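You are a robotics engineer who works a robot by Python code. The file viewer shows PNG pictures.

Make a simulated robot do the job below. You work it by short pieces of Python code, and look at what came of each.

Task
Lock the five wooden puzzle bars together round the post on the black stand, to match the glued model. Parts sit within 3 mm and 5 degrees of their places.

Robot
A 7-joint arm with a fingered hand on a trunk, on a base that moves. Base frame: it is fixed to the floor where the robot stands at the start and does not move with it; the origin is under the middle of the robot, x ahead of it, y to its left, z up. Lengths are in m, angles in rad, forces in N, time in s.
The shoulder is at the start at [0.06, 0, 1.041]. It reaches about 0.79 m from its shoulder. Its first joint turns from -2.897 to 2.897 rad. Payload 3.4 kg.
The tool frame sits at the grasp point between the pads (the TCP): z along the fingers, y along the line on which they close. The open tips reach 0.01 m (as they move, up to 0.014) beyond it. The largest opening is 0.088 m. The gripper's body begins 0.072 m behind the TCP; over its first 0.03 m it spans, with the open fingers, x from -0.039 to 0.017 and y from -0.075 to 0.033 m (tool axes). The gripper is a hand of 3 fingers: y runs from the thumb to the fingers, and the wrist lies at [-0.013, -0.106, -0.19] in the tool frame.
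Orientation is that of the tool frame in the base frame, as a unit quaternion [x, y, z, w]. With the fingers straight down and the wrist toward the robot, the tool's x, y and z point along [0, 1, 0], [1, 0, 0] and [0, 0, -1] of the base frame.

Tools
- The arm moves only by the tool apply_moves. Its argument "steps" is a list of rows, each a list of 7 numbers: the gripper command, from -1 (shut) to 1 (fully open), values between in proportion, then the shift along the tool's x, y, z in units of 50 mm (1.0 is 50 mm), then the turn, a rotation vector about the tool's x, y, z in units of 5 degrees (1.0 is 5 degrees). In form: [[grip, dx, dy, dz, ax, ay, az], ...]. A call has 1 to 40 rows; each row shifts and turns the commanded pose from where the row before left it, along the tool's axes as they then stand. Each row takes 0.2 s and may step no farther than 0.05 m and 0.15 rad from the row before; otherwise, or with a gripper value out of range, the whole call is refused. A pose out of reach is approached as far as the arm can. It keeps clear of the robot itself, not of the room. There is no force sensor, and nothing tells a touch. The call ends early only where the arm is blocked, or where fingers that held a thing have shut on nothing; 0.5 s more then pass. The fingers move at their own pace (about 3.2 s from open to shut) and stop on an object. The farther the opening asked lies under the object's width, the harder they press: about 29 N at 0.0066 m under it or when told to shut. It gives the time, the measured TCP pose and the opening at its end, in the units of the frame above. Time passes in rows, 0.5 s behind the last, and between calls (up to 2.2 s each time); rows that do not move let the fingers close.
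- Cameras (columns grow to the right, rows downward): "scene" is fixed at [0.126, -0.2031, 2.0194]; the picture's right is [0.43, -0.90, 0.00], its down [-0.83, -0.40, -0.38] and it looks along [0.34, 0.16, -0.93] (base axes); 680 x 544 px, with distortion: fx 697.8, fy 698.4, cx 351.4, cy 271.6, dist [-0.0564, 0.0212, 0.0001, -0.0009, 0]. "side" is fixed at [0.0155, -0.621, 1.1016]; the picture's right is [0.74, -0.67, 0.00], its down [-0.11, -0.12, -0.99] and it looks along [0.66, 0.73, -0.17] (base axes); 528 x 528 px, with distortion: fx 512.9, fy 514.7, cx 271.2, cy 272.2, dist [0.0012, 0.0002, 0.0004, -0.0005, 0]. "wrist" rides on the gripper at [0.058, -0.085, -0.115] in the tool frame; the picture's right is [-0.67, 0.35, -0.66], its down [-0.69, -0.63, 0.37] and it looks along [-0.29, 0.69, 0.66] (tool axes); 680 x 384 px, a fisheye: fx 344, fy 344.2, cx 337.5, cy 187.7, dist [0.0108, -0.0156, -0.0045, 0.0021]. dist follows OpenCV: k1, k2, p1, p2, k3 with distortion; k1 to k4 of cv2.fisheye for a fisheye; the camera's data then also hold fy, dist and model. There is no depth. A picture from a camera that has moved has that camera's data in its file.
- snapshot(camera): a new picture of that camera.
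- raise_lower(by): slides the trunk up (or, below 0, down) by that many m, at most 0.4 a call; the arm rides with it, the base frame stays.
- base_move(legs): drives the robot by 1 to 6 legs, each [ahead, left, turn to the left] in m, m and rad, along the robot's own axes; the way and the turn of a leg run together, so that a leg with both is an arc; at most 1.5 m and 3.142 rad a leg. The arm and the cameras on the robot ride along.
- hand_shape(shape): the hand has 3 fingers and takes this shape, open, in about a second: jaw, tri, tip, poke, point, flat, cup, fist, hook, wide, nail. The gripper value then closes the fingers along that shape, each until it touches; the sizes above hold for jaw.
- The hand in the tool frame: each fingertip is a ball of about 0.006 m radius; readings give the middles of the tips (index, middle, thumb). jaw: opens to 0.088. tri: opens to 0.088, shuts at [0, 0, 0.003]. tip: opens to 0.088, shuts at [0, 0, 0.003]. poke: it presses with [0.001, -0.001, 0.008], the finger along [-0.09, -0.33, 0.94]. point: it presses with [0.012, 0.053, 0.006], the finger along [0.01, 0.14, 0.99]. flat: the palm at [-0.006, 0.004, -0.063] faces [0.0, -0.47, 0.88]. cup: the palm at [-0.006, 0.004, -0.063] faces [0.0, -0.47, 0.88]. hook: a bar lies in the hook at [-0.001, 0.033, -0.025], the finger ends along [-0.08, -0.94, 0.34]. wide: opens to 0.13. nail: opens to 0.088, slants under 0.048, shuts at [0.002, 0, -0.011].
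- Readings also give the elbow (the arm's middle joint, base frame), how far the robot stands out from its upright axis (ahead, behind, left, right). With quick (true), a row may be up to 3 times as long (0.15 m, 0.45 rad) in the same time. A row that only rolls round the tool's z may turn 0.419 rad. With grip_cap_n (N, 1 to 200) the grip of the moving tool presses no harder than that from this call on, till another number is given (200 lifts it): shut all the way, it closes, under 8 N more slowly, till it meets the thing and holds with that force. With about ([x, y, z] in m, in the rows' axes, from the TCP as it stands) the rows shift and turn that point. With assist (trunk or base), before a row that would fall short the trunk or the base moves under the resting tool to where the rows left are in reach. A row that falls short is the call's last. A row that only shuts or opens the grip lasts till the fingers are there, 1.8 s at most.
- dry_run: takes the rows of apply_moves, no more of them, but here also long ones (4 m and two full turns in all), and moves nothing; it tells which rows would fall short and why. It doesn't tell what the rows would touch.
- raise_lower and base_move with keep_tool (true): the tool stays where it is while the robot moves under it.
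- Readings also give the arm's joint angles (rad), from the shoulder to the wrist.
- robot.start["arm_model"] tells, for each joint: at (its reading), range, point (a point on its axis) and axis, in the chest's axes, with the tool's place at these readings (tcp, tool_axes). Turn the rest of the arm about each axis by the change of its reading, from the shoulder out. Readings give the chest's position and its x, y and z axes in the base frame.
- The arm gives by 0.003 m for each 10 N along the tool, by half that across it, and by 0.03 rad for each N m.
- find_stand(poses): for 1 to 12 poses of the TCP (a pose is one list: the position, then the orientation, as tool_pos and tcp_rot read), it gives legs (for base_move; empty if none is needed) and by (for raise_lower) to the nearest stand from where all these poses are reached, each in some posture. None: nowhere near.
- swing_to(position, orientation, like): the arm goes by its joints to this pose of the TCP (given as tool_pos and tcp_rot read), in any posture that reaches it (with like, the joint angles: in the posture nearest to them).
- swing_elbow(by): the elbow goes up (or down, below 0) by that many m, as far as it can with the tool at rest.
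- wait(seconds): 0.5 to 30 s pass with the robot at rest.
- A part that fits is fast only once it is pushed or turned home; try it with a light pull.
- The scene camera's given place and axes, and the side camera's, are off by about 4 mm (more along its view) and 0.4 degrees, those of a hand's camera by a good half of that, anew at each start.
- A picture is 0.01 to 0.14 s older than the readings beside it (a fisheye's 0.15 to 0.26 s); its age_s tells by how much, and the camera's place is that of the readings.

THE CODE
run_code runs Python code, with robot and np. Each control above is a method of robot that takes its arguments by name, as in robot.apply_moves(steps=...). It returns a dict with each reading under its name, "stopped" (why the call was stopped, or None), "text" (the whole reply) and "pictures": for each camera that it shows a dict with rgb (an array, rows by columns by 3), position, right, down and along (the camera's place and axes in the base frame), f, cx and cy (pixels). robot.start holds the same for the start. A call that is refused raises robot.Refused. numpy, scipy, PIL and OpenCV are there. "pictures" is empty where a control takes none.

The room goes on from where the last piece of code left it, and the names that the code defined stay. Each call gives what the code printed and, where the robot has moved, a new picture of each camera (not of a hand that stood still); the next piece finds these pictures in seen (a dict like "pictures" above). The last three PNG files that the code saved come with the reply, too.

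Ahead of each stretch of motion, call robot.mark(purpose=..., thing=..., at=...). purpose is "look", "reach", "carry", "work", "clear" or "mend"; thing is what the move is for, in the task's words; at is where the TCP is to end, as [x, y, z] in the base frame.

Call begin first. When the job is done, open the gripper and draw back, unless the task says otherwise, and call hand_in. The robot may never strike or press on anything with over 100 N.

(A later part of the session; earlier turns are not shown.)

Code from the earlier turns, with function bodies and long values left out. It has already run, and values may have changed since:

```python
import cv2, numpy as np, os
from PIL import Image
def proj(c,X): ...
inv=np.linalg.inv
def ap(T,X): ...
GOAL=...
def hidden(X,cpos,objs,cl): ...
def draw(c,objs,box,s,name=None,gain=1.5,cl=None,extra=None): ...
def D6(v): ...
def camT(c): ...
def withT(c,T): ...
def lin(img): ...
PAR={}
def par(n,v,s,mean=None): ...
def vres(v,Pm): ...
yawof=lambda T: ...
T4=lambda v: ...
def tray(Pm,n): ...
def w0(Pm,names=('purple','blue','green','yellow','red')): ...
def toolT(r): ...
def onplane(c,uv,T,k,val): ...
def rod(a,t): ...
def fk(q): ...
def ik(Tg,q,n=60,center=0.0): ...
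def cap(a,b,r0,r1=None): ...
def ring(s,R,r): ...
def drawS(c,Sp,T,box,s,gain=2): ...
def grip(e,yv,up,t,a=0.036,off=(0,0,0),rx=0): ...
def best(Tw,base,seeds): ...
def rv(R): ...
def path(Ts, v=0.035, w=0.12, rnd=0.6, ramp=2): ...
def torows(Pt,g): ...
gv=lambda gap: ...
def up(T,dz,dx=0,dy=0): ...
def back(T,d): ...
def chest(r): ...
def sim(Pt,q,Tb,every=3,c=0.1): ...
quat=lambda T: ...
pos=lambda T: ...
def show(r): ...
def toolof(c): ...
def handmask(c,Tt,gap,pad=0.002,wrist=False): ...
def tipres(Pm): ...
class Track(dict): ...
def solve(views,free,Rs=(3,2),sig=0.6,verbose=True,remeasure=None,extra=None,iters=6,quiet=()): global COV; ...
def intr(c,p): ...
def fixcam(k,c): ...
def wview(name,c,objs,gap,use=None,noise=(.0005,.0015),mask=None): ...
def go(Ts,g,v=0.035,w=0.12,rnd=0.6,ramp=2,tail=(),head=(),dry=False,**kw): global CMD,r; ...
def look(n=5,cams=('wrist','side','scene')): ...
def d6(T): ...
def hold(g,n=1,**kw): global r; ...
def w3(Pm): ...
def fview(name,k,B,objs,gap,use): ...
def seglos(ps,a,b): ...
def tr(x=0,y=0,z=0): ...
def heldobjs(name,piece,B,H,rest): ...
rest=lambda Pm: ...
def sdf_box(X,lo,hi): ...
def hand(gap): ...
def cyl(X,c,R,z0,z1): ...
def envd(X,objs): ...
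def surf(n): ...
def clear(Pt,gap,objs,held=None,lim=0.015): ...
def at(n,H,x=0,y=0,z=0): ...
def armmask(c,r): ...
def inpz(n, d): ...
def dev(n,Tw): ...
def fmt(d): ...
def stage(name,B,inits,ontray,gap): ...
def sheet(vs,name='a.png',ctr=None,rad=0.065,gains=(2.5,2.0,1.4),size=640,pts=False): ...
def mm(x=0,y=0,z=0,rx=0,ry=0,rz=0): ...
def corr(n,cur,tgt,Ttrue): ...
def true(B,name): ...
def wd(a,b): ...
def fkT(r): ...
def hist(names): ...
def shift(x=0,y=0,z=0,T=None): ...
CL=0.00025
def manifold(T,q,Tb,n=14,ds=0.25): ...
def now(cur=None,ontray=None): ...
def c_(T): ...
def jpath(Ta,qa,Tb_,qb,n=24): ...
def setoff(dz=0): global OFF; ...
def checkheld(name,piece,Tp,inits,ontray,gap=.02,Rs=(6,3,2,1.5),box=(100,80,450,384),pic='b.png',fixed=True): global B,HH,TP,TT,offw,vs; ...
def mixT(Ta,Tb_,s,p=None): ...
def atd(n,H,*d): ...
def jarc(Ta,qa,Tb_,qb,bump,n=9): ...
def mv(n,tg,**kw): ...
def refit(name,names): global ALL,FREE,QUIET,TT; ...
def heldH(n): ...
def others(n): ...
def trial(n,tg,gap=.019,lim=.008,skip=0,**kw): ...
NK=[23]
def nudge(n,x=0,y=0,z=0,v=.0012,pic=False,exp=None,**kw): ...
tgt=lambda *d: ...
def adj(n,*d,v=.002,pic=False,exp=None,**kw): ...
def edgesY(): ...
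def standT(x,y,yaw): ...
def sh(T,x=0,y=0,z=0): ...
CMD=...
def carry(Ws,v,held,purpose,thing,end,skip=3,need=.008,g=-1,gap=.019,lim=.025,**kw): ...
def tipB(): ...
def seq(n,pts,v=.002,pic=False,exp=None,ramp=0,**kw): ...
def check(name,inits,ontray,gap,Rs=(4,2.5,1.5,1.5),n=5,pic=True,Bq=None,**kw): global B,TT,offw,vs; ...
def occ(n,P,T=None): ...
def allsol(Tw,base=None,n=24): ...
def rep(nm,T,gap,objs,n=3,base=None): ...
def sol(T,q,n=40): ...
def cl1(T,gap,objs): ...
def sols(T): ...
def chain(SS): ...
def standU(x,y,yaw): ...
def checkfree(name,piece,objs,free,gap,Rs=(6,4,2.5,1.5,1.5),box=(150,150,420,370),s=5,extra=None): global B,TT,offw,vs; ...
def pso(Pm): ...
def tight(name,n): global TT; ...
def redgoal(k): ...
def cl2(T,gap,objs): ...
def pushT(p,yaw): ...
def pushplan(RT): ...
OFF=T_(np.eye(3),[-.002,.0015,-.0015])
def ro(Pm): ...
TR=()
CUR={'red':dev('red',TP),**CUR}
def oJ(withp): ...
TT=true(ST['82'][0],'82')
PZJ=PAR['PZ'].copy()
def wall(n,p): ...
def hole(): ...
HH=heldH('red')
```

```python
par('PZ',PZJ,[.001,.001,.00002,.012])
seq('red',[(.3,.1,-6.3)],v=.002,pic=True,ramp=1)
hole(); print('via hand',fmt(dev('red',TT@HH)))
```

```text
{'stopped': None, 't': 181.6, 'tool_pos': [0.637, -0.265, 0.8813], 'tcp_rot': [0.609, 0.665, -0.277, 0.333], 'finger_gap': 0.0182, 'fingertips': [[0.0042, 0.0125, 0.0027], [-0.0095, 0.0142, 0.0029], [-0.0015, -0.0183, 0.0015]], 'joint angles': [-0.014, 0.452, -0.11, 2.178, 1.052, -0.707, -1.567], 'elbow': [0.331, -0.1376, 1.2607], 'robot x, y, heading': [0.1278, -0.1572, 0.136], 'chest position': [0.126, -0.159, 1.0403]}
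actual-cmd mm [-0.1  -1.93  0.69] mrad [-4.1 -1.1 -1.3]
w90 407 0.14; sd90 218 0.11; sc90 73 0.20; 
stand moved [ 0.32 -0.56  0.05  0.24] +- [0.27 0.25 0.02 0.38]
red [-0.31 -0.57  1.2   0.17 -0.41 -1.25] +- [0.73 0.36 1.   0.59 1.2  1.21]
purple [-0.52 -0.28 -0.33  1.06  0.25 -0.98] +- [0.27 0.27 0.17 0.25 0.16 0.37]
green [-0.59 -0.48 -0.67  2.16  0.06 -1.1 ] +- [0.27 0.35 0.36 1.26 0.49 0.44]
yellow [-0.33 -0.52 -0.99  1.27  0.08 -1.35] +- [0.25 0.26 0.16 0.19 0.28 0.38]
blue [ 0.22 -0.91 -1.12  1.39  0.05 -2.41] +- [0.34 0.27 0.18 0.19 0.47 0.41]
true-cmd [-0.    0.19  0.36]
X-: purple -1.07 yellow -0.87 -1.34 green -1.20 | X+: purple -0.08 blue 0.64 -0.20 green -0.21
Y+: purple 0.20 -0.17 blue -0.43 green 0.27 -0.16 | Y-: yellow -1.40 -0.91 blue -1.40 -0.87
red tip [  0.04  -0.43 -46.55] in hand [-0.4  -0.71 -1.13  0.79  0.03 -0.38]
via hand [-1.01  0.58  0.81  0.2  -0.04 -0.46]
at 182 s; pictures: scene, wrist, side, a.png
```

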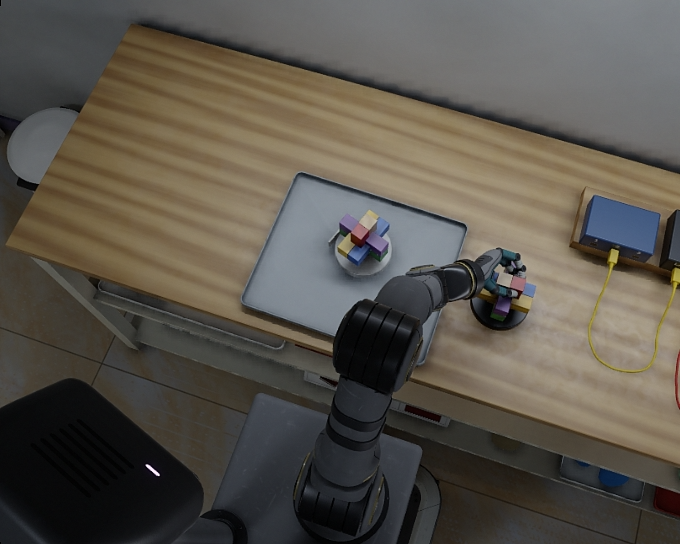

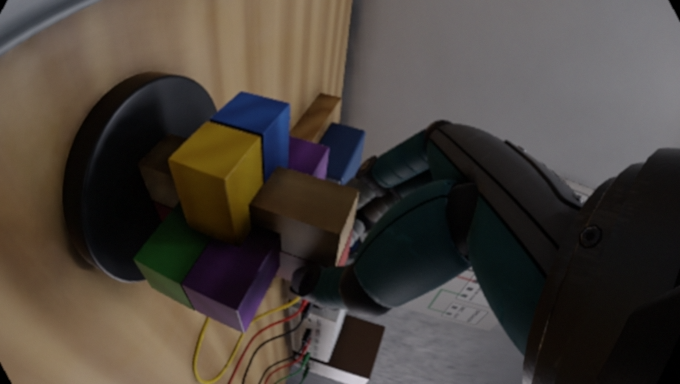

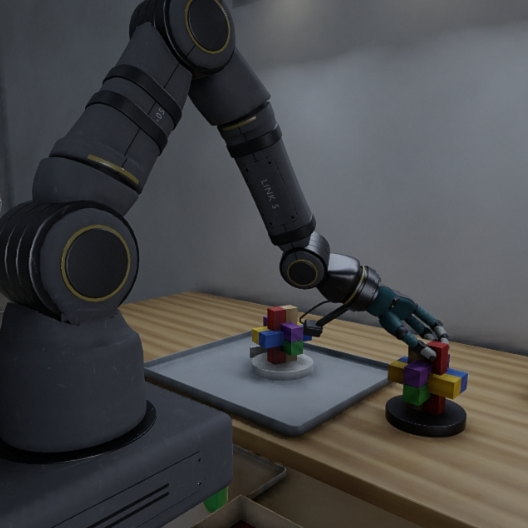

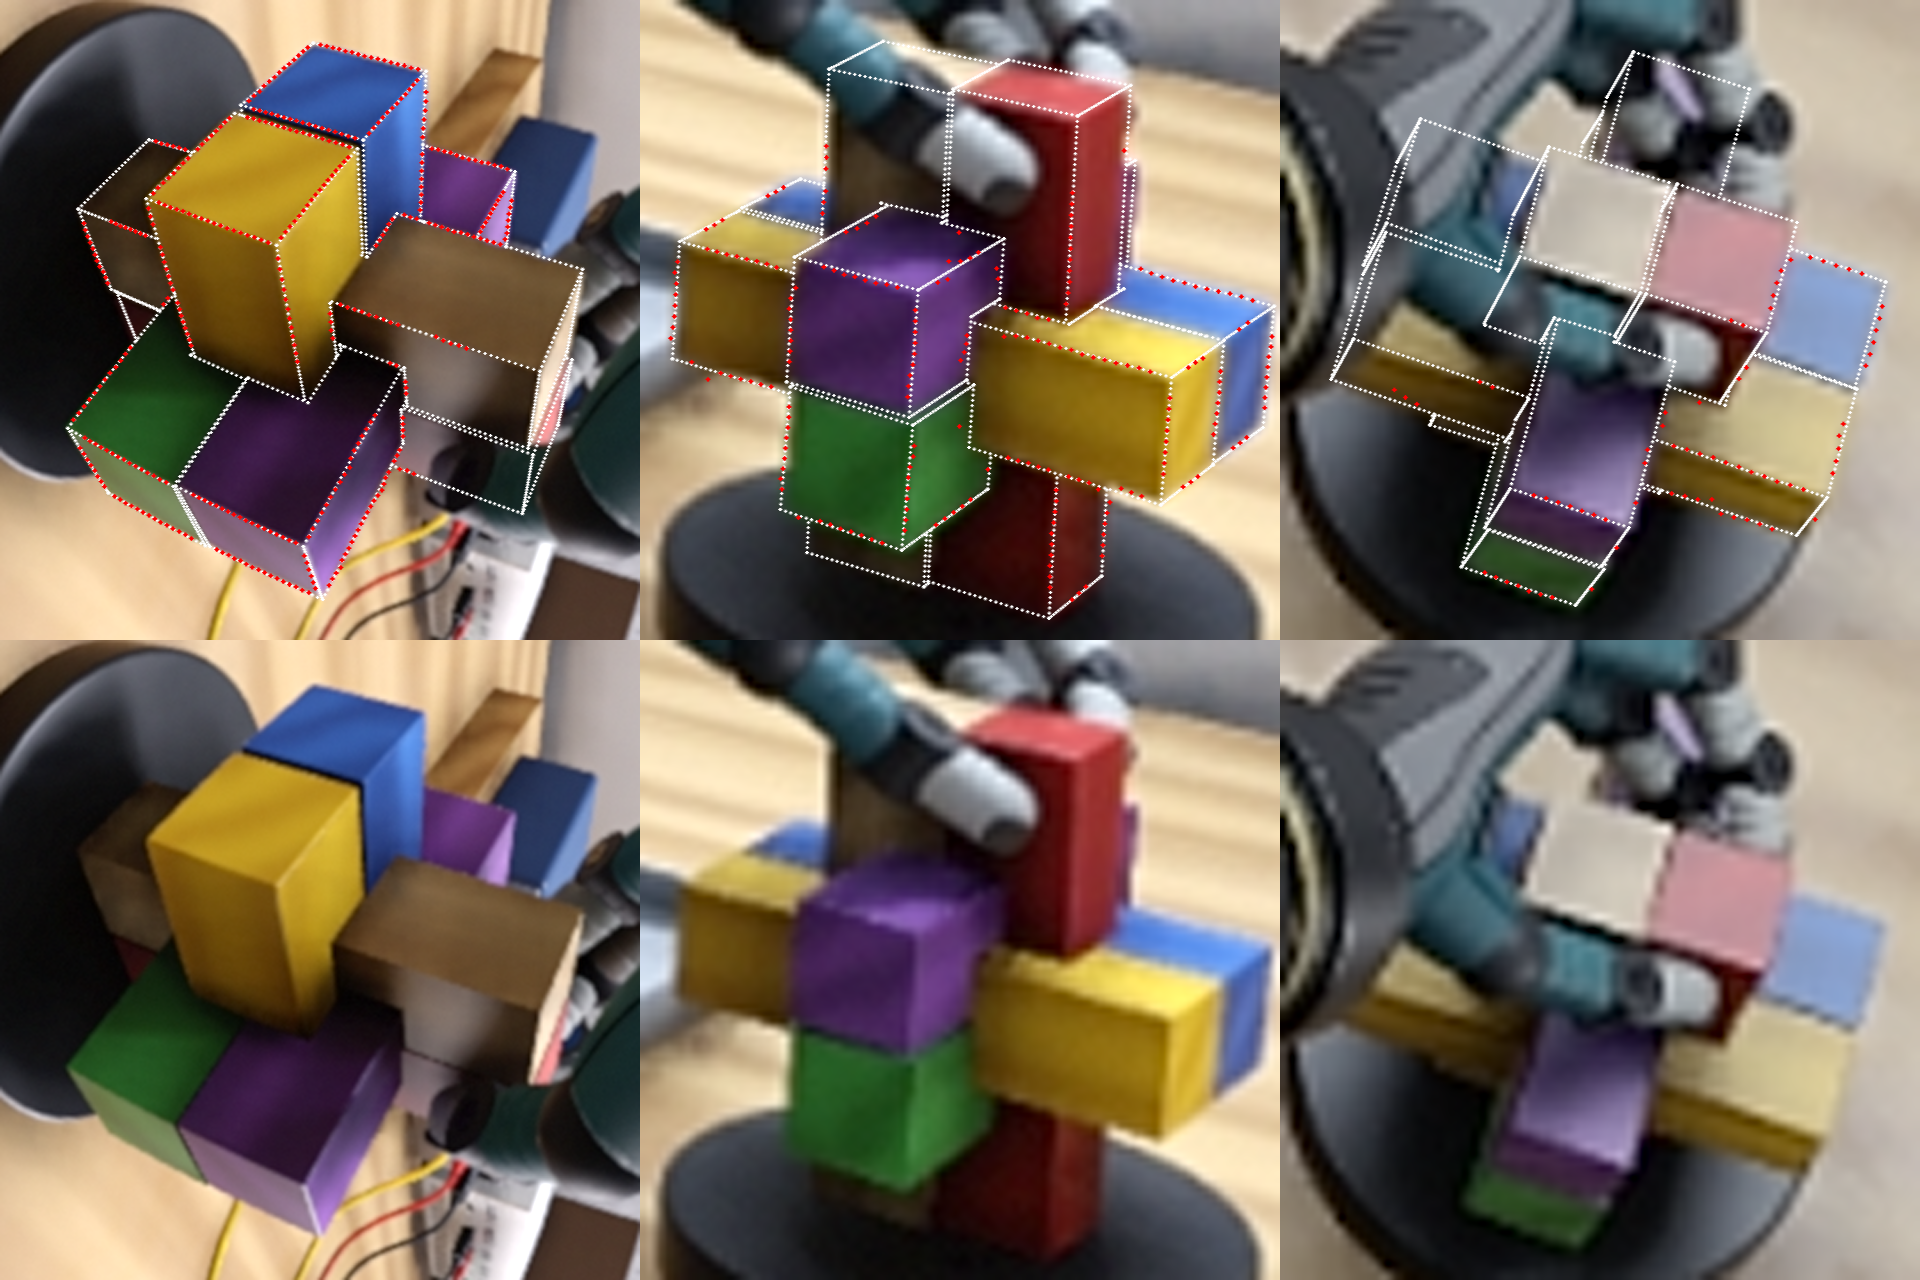

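```python
robot.mark(purpose='clear',thing='red puzzle bar',at=pos(CMD))
hold(-1,1,grip_cap_n=3)
hold(gv(.046),1)
CUR['red'][2]=0
NK[0]+=1; check(str(NK[0]),dict(CUR),TR,.046,pic=True)
```

```text
{'stopped': None, 't': 182.5, 'tool_pos': [0.6369, -0.265, 0.8813], 'tcp_rot': [0.609, 0.665, -0.277, 0.333], 'finger_gap': 0.0185, 'fingertips': [[0.0049, 0.013, 0.0042], [-0.0088, 0.0144, 0.0037], [-0.0013, -0.0189, 0.0027]], 'joint angles': [-0.014, 0.452, -0.112, 2.178, 1.052, -0.707, -1.567], 'elbow': [0.331, -0.1376, 1.2607], 'robot x, y, heading': [0.1278, -0.1572, 0.136], 'chest position': [0.126, -0.159, 1.0403]}
{'stopped': None, 't': 183.9, 'tool_pos': [0.6369, -0.265, 0.8814], 'tcp_rot': [0.609, 0.665, -0.277, 0.333], 'finger_gap': 0.0452, 'fingertips': [[0.0053, 0.0292, 0.0043], [-0.0094, 0.0291, 0.0039], [-0.0001, -0.0296, 0.0032]], 'joint angles': [-0.014, 0.45, -0.112, 2.178, 1.052, -0.707, -1.567], 'elbow': [0.331, -0.1376, 1.2607], 'robot x, y, heading': [0.1278, -0.1572, 0.136], 'chest position': [0.126, -0.159, 1.0403]}
actual-cmd mm [-0.19 -1.92  0.79] mrad [-4.3 -0.8 -1.2]
w91 429 0.15; sd91 228 0.12; sc91 85 0.17; 
stand moved [ 0.1  -0.51  0.05  0.23] +- [0.24 0.27 0.02 0.34]
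red [-0.19 -0.44  0.06  0.02 -0.46 -2.28] +- [0.67 0.33 0.32 0.54 0.91 1.04]
purple [-0.3  -0.53 -0.29 -0.25  0.04 -1.01] +- [0.25 0.27 0.16 0.25 0.16 0.33]
green [-0.39 -0.55 -0.7   2.17  0.12 -1.11] +- [0.24 0.36 0.36 1.27 0.49 0.4 ]
yellow [-0.12 -0.64 -0.97  1.38  0.02 -1.34] +- [0.24 0.26 0.15 0.18 0.26 0.34]
blue [ 0.36 -1.02 -1.14  1.57  0.02 -2.45] +- [0.32 0.27 0.18 0.18 0.45 0.37]
true-cmd [-0.15  0.15  0.36]
at 184 s; pictures: scene, wrist, side, a.png
```

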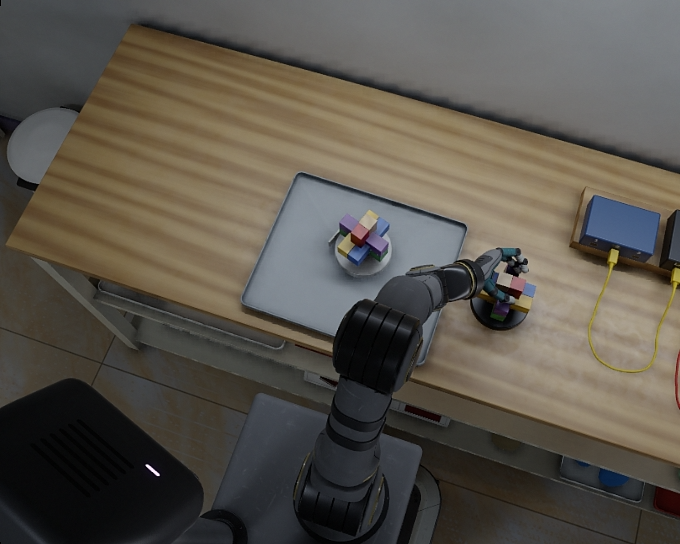

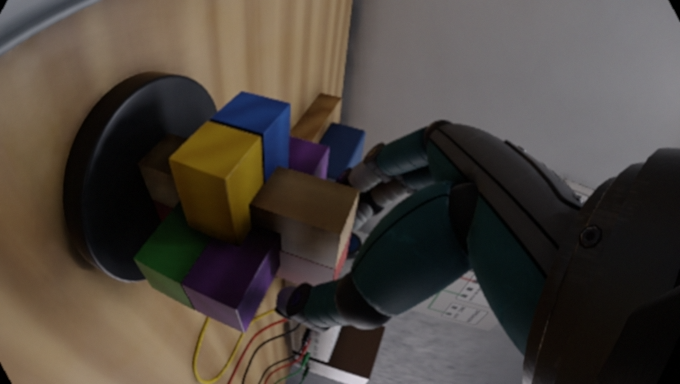

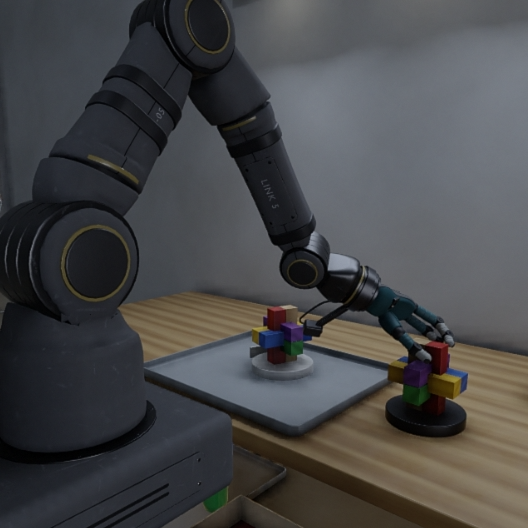

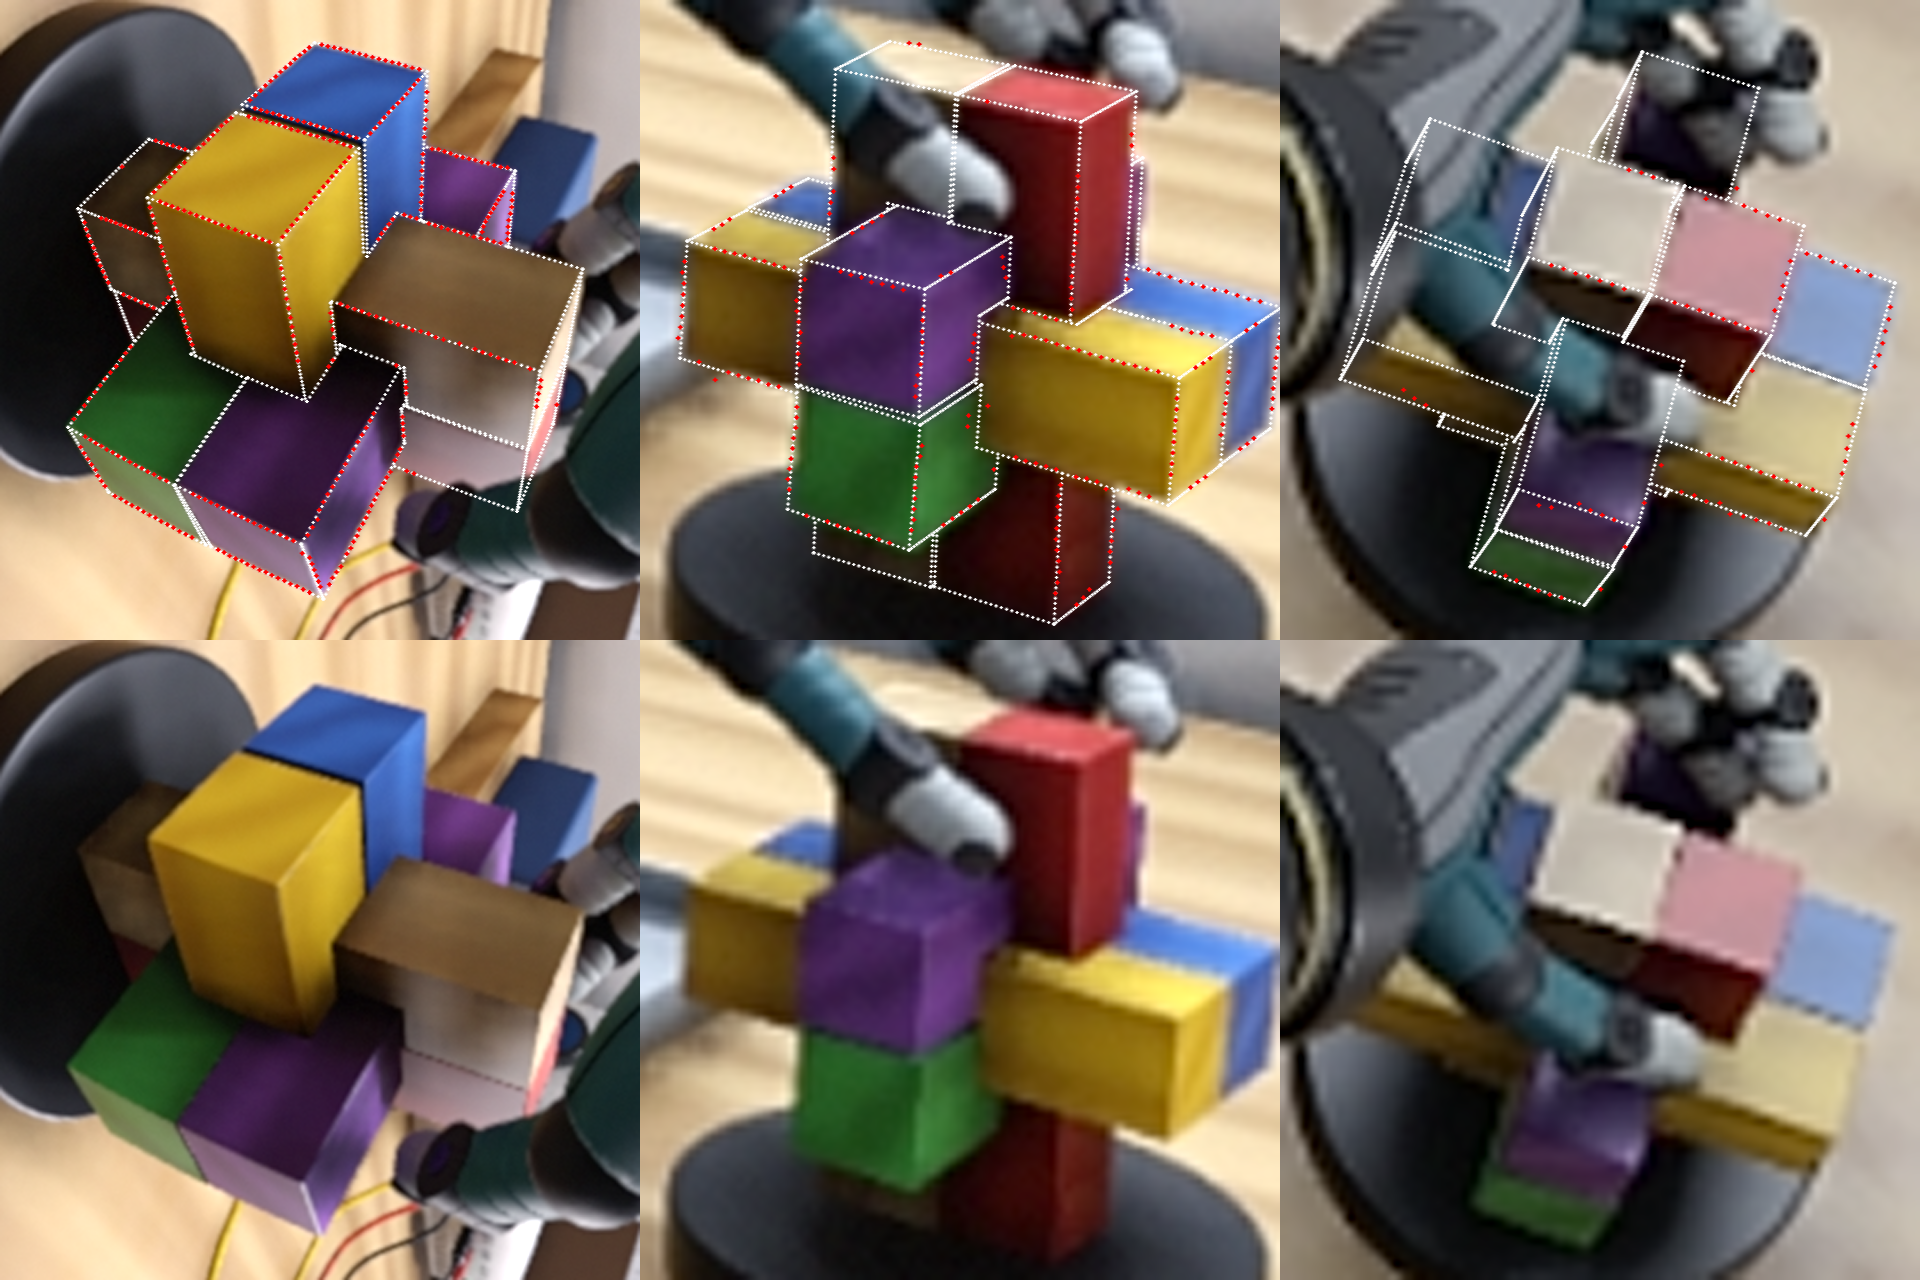

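```python
setoff(); Ws=[sh(TT,0,3,35),sh(TT,-15,45,125)]
Pt=path([CMD]+[c_(T) for T in Ws],[.011,.025],.12,.7,1); g=np.r_[[gv(.046)]*2,[1]*(len(Pt)-3)]
txt=robot.dry_run(steps=torows(Pt,g))['text']; print(txt)
cm=clear([inv(OFF)@T for T in Pt[1:]],.046,now(),lim=.02)
if cm>.004 and txt.startswith('every'):
    robot.mark(purpose='clear',thing='red puzzle bar',at=pos(c_(Ws[-1])))
    go([c_(T) for T in Ws],g,v=[.011,.025],rnd=.7,ramp=1)
    NK[0]+=1; check(str(NK[0]),dict(CUR),TR,.088,pic=True,Rs=(6,4,2.5,1.5,1.5),n=8)
    for n,d in CUR.items(): print(n,'%.2f mm %.2f deg'%(np.linalg.norm(d[:3])*1e3,np.degrees(np.linalg.norm(d[3:]))))
```

```text
every row is in reach
fingertips at the last pose, as now bent (base frame): [[0.645, -0.22, 1.001], [0.645, -0.228, 1.012], [0.586, -0.228, 1.003]]
    hand-red0 10.5 mm at 0.05 [  0. -29.   2.]
    hand-purple1 9.0 mm at 0.00 [ 5. 29.  2.]
    hand-post5 11.0 mm at 0.00 [  1. -31. -15.]
{'stopped': None, 't': 186.3, 'tool_pos': [0.6148, -0.2236, 1.0076], 'tcp_rot': [0.609, 0.664, -0.278, 0.333], 'finger_gap': 0.0805, 'fingertips': [[0.0048, 0.0496, 0.0024], [-0.0088, 0.0501, 0.0043], [0.0005, -0.0499, 0.0015]], 'joint angles': [-0.112, 0.047, -0.065, 2.199, 1.595, -0.731, -2.183], 'elbow': [0.2329, -0.1468, 1.2987], 'robot x, y, heading': [0.1278, -0.1572, 0.136], 'chest position': [0.1258, -0.1589, 1.0402]}
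actual-cmd mm [ 0.64 -1.02 -0.68] mrad [-0.4 -0.6  0.1]
w92 276 0.09; sd92 279 0.10; sc92 140 0.19; 
stand moved [ 0.1  -0.87  0.05  0.22] +- [0.19 0.21 0.02 0.41]
red [-0.64 -0.24 -0.21 -0.29  0.06 -2.1 ] +- [0.42 0.26 0.23 0.34 0.49 0.82]
purple [-0.17 -0.37 -0.77  0.5   0.34 -1.52] +- [0.21 0.24 0.22 0.42 0.25 0.45]
green [-0.4   0.03 -0.7   2.77  0.48 -0.59] +- [0.26 0.31 0.72 1.74 1.05 0.52]
yellow [-0.29 -0.24 -0.92  1.43  0.1  -1.1 ] +- [0.21 0.22 0.16 0.21 0.45 0.43]
blue [-0.3  -0.85 -1.03  1.37  0.29 -2.34] +- [0.34 0.28 0.24 0.32 1.32 0.66]
true-cmd [ 0.28 -0.51 -0.31]
red 0.72 mm 2.12 deg
purple 0.87 mm 1.63 deg
green 0.81 mm 2.87 deg
yellow 0.99 mm 1.80 deg
blue 1.37 mm 2.73 deg
at 189 s; pictures: scene, wrist, side, a.png
```

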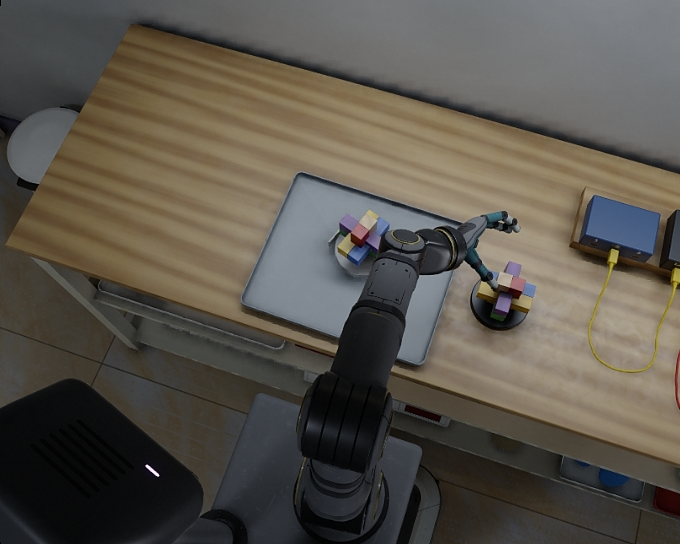

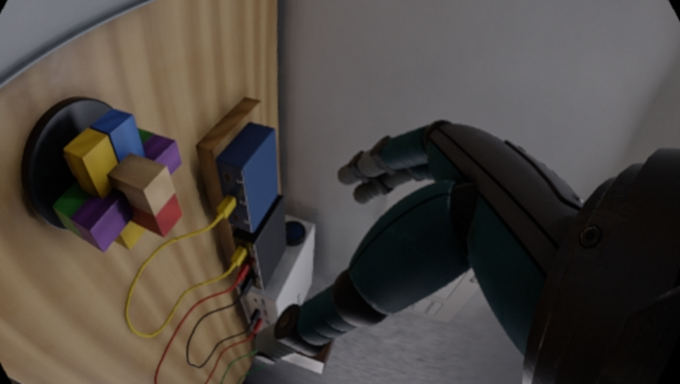

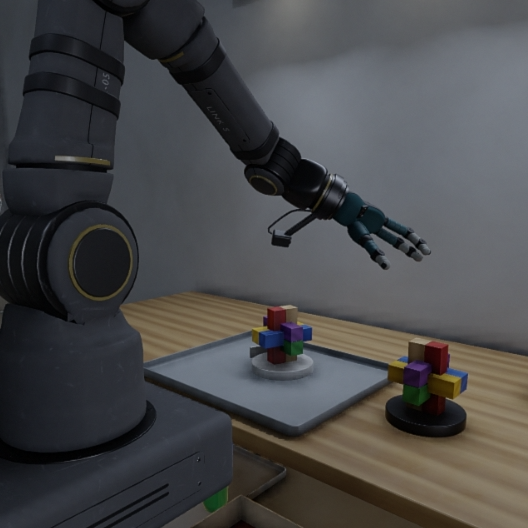

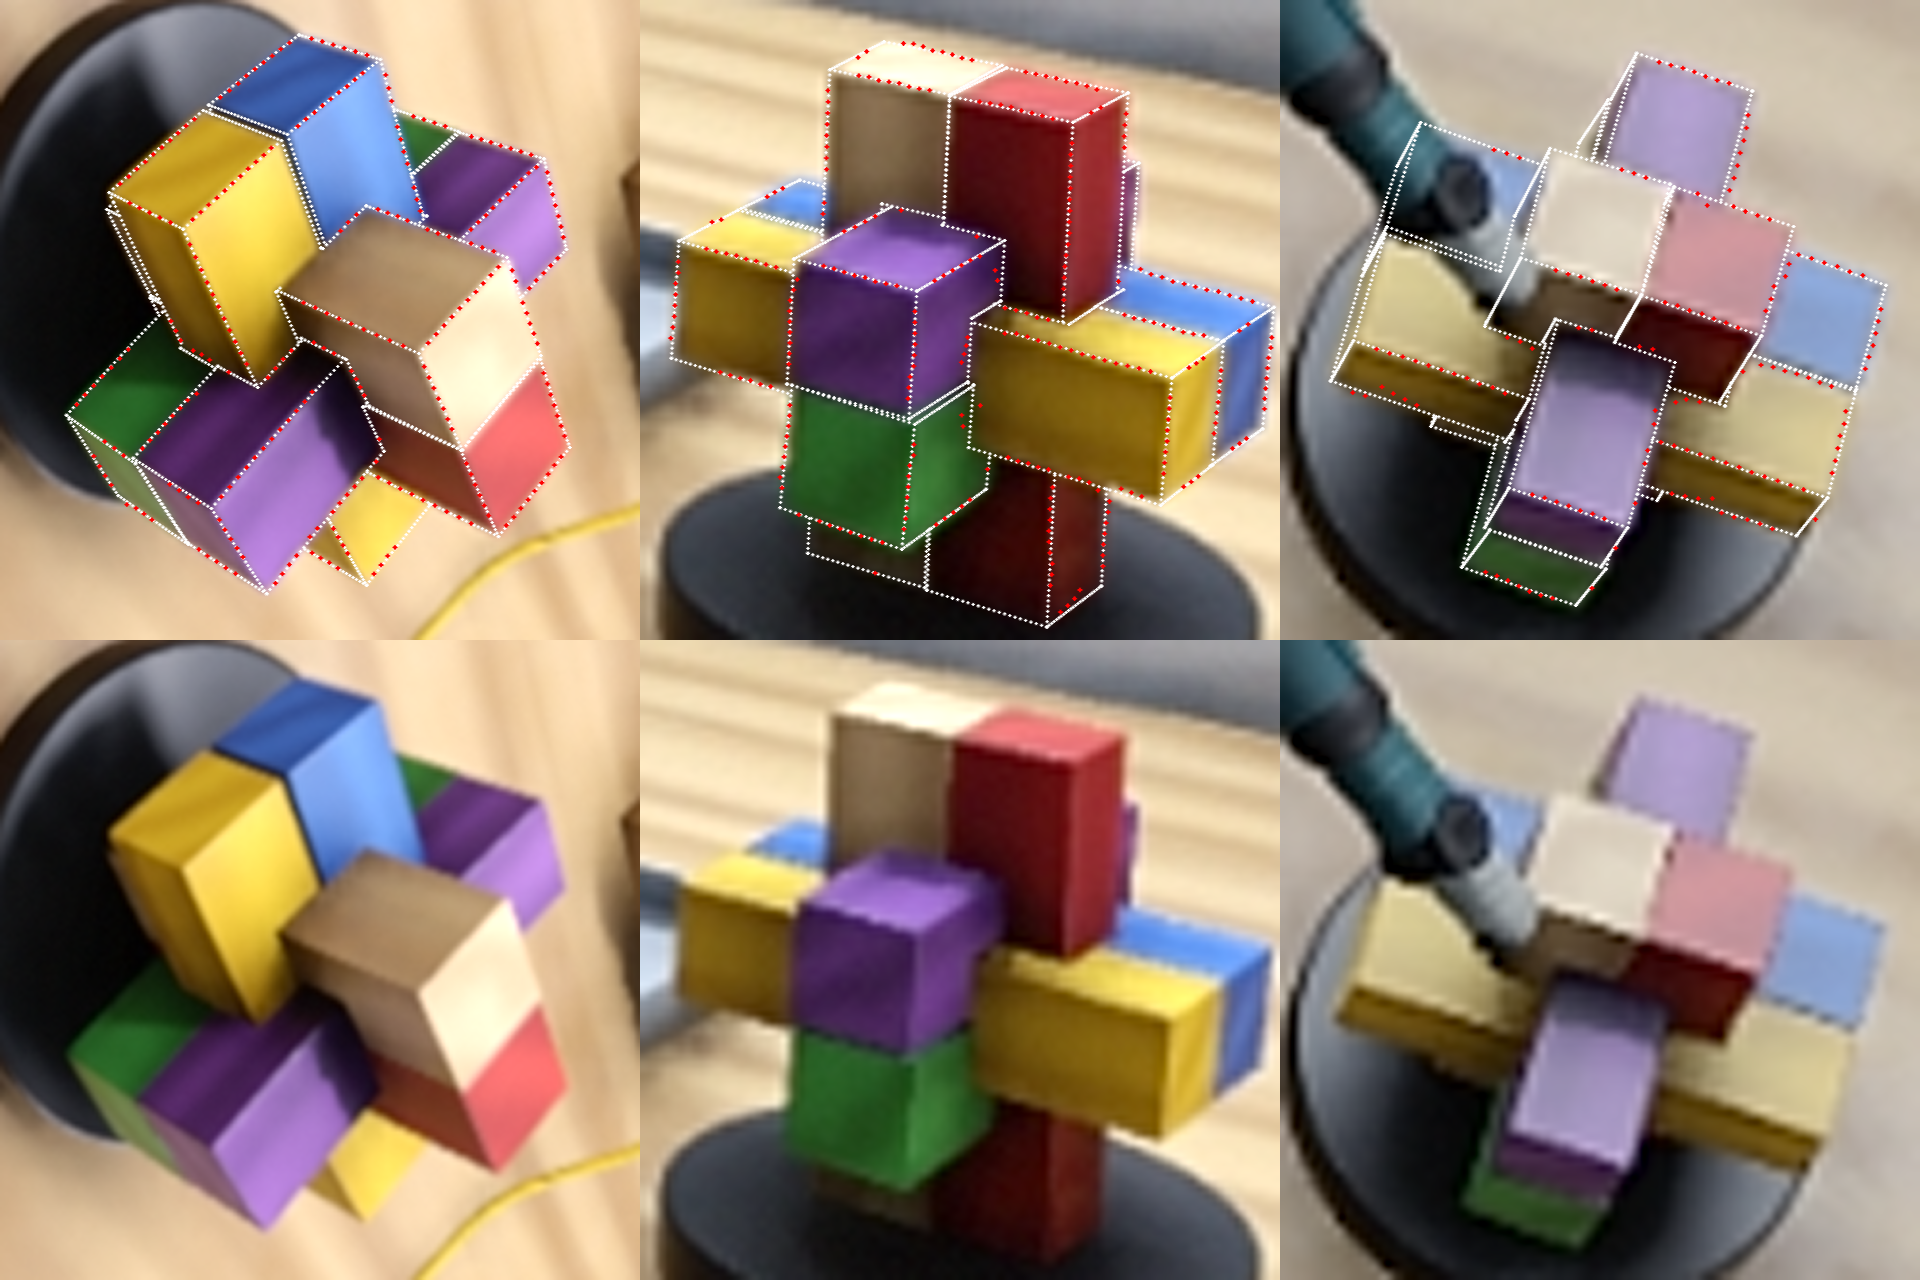

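```python
print(PAR['MZ'],PAR['PZ'])
c=fixcam('side',B['side'])(PAR); ims=[]
for key in ('MZ','PZ'):
    ob_=[(n,T4(PAR[key])@GOAL[n]) for n in GOAL]
    for n,T in ob_:
        X=ap(T,np.array([[s*a,b,cc] for s in (-1,1) for a,b,cc in ((.0479,0,0),(.036,.0119,0),(.036,-.0119,0),(.036,0,.0119),(.036,0,-.0119))]))
        X=X[~hidden(X,c['position'],ob_,CL)]; uv=np.round(proj(c,X)).astype(int)
        print(key,n,len(X),np.median(c['rgb'][uv[:,1],uv[:,0]],0))
    q=proj(c,PAR[key][:3])[0]; ims.append(draw(c,ob_,(int(q[0]-55),int(q[1]-55),int(q[0]+55),int(q[1]+55)),7,None,1.6))
Image.fromarray(np.hstack(ims)).save('a.png')
```

```text
[ 0.6159  0.0155  0.847  -1.7734] [ 0.6358 -0.258   0.8437  0.14  ]
MZ post 2 [123.75 111.75  93.25]
MZ green 2 [15.5 46.  23. ]
MZ yellow 2 [115.25 102.25  42.  ]
MZ blue 5 [24.  44.5 93.5]
MZ purple 4 [46.75 26.5  64.25]
MZ red 5 [64.5 15.  16.5]
PZ post 2 [107.75  95.    77.  ]
PZ green 2 [19.25 47.25 16.  ]
PZ yellow 5 [112.  89.  17.]
PZ blue 3 [ 56.   84.  135.5]
PZ purple 3 [49.5 24.  64. ]
PZ red 5 [38.5  8.5  5.5]
at 189 s; pictures: a.png
```

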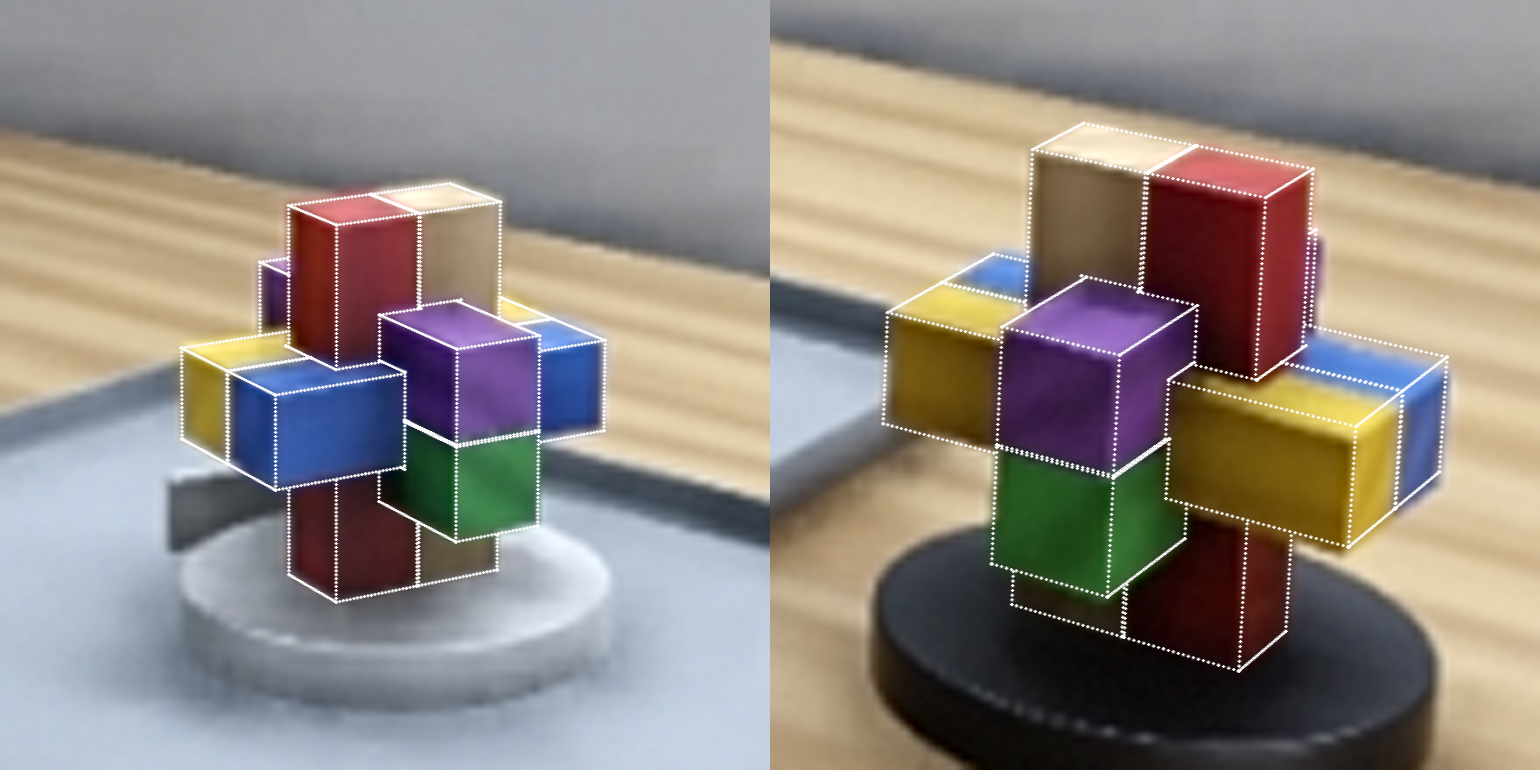

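Request:
hand_in()

```text
Handed in.
```

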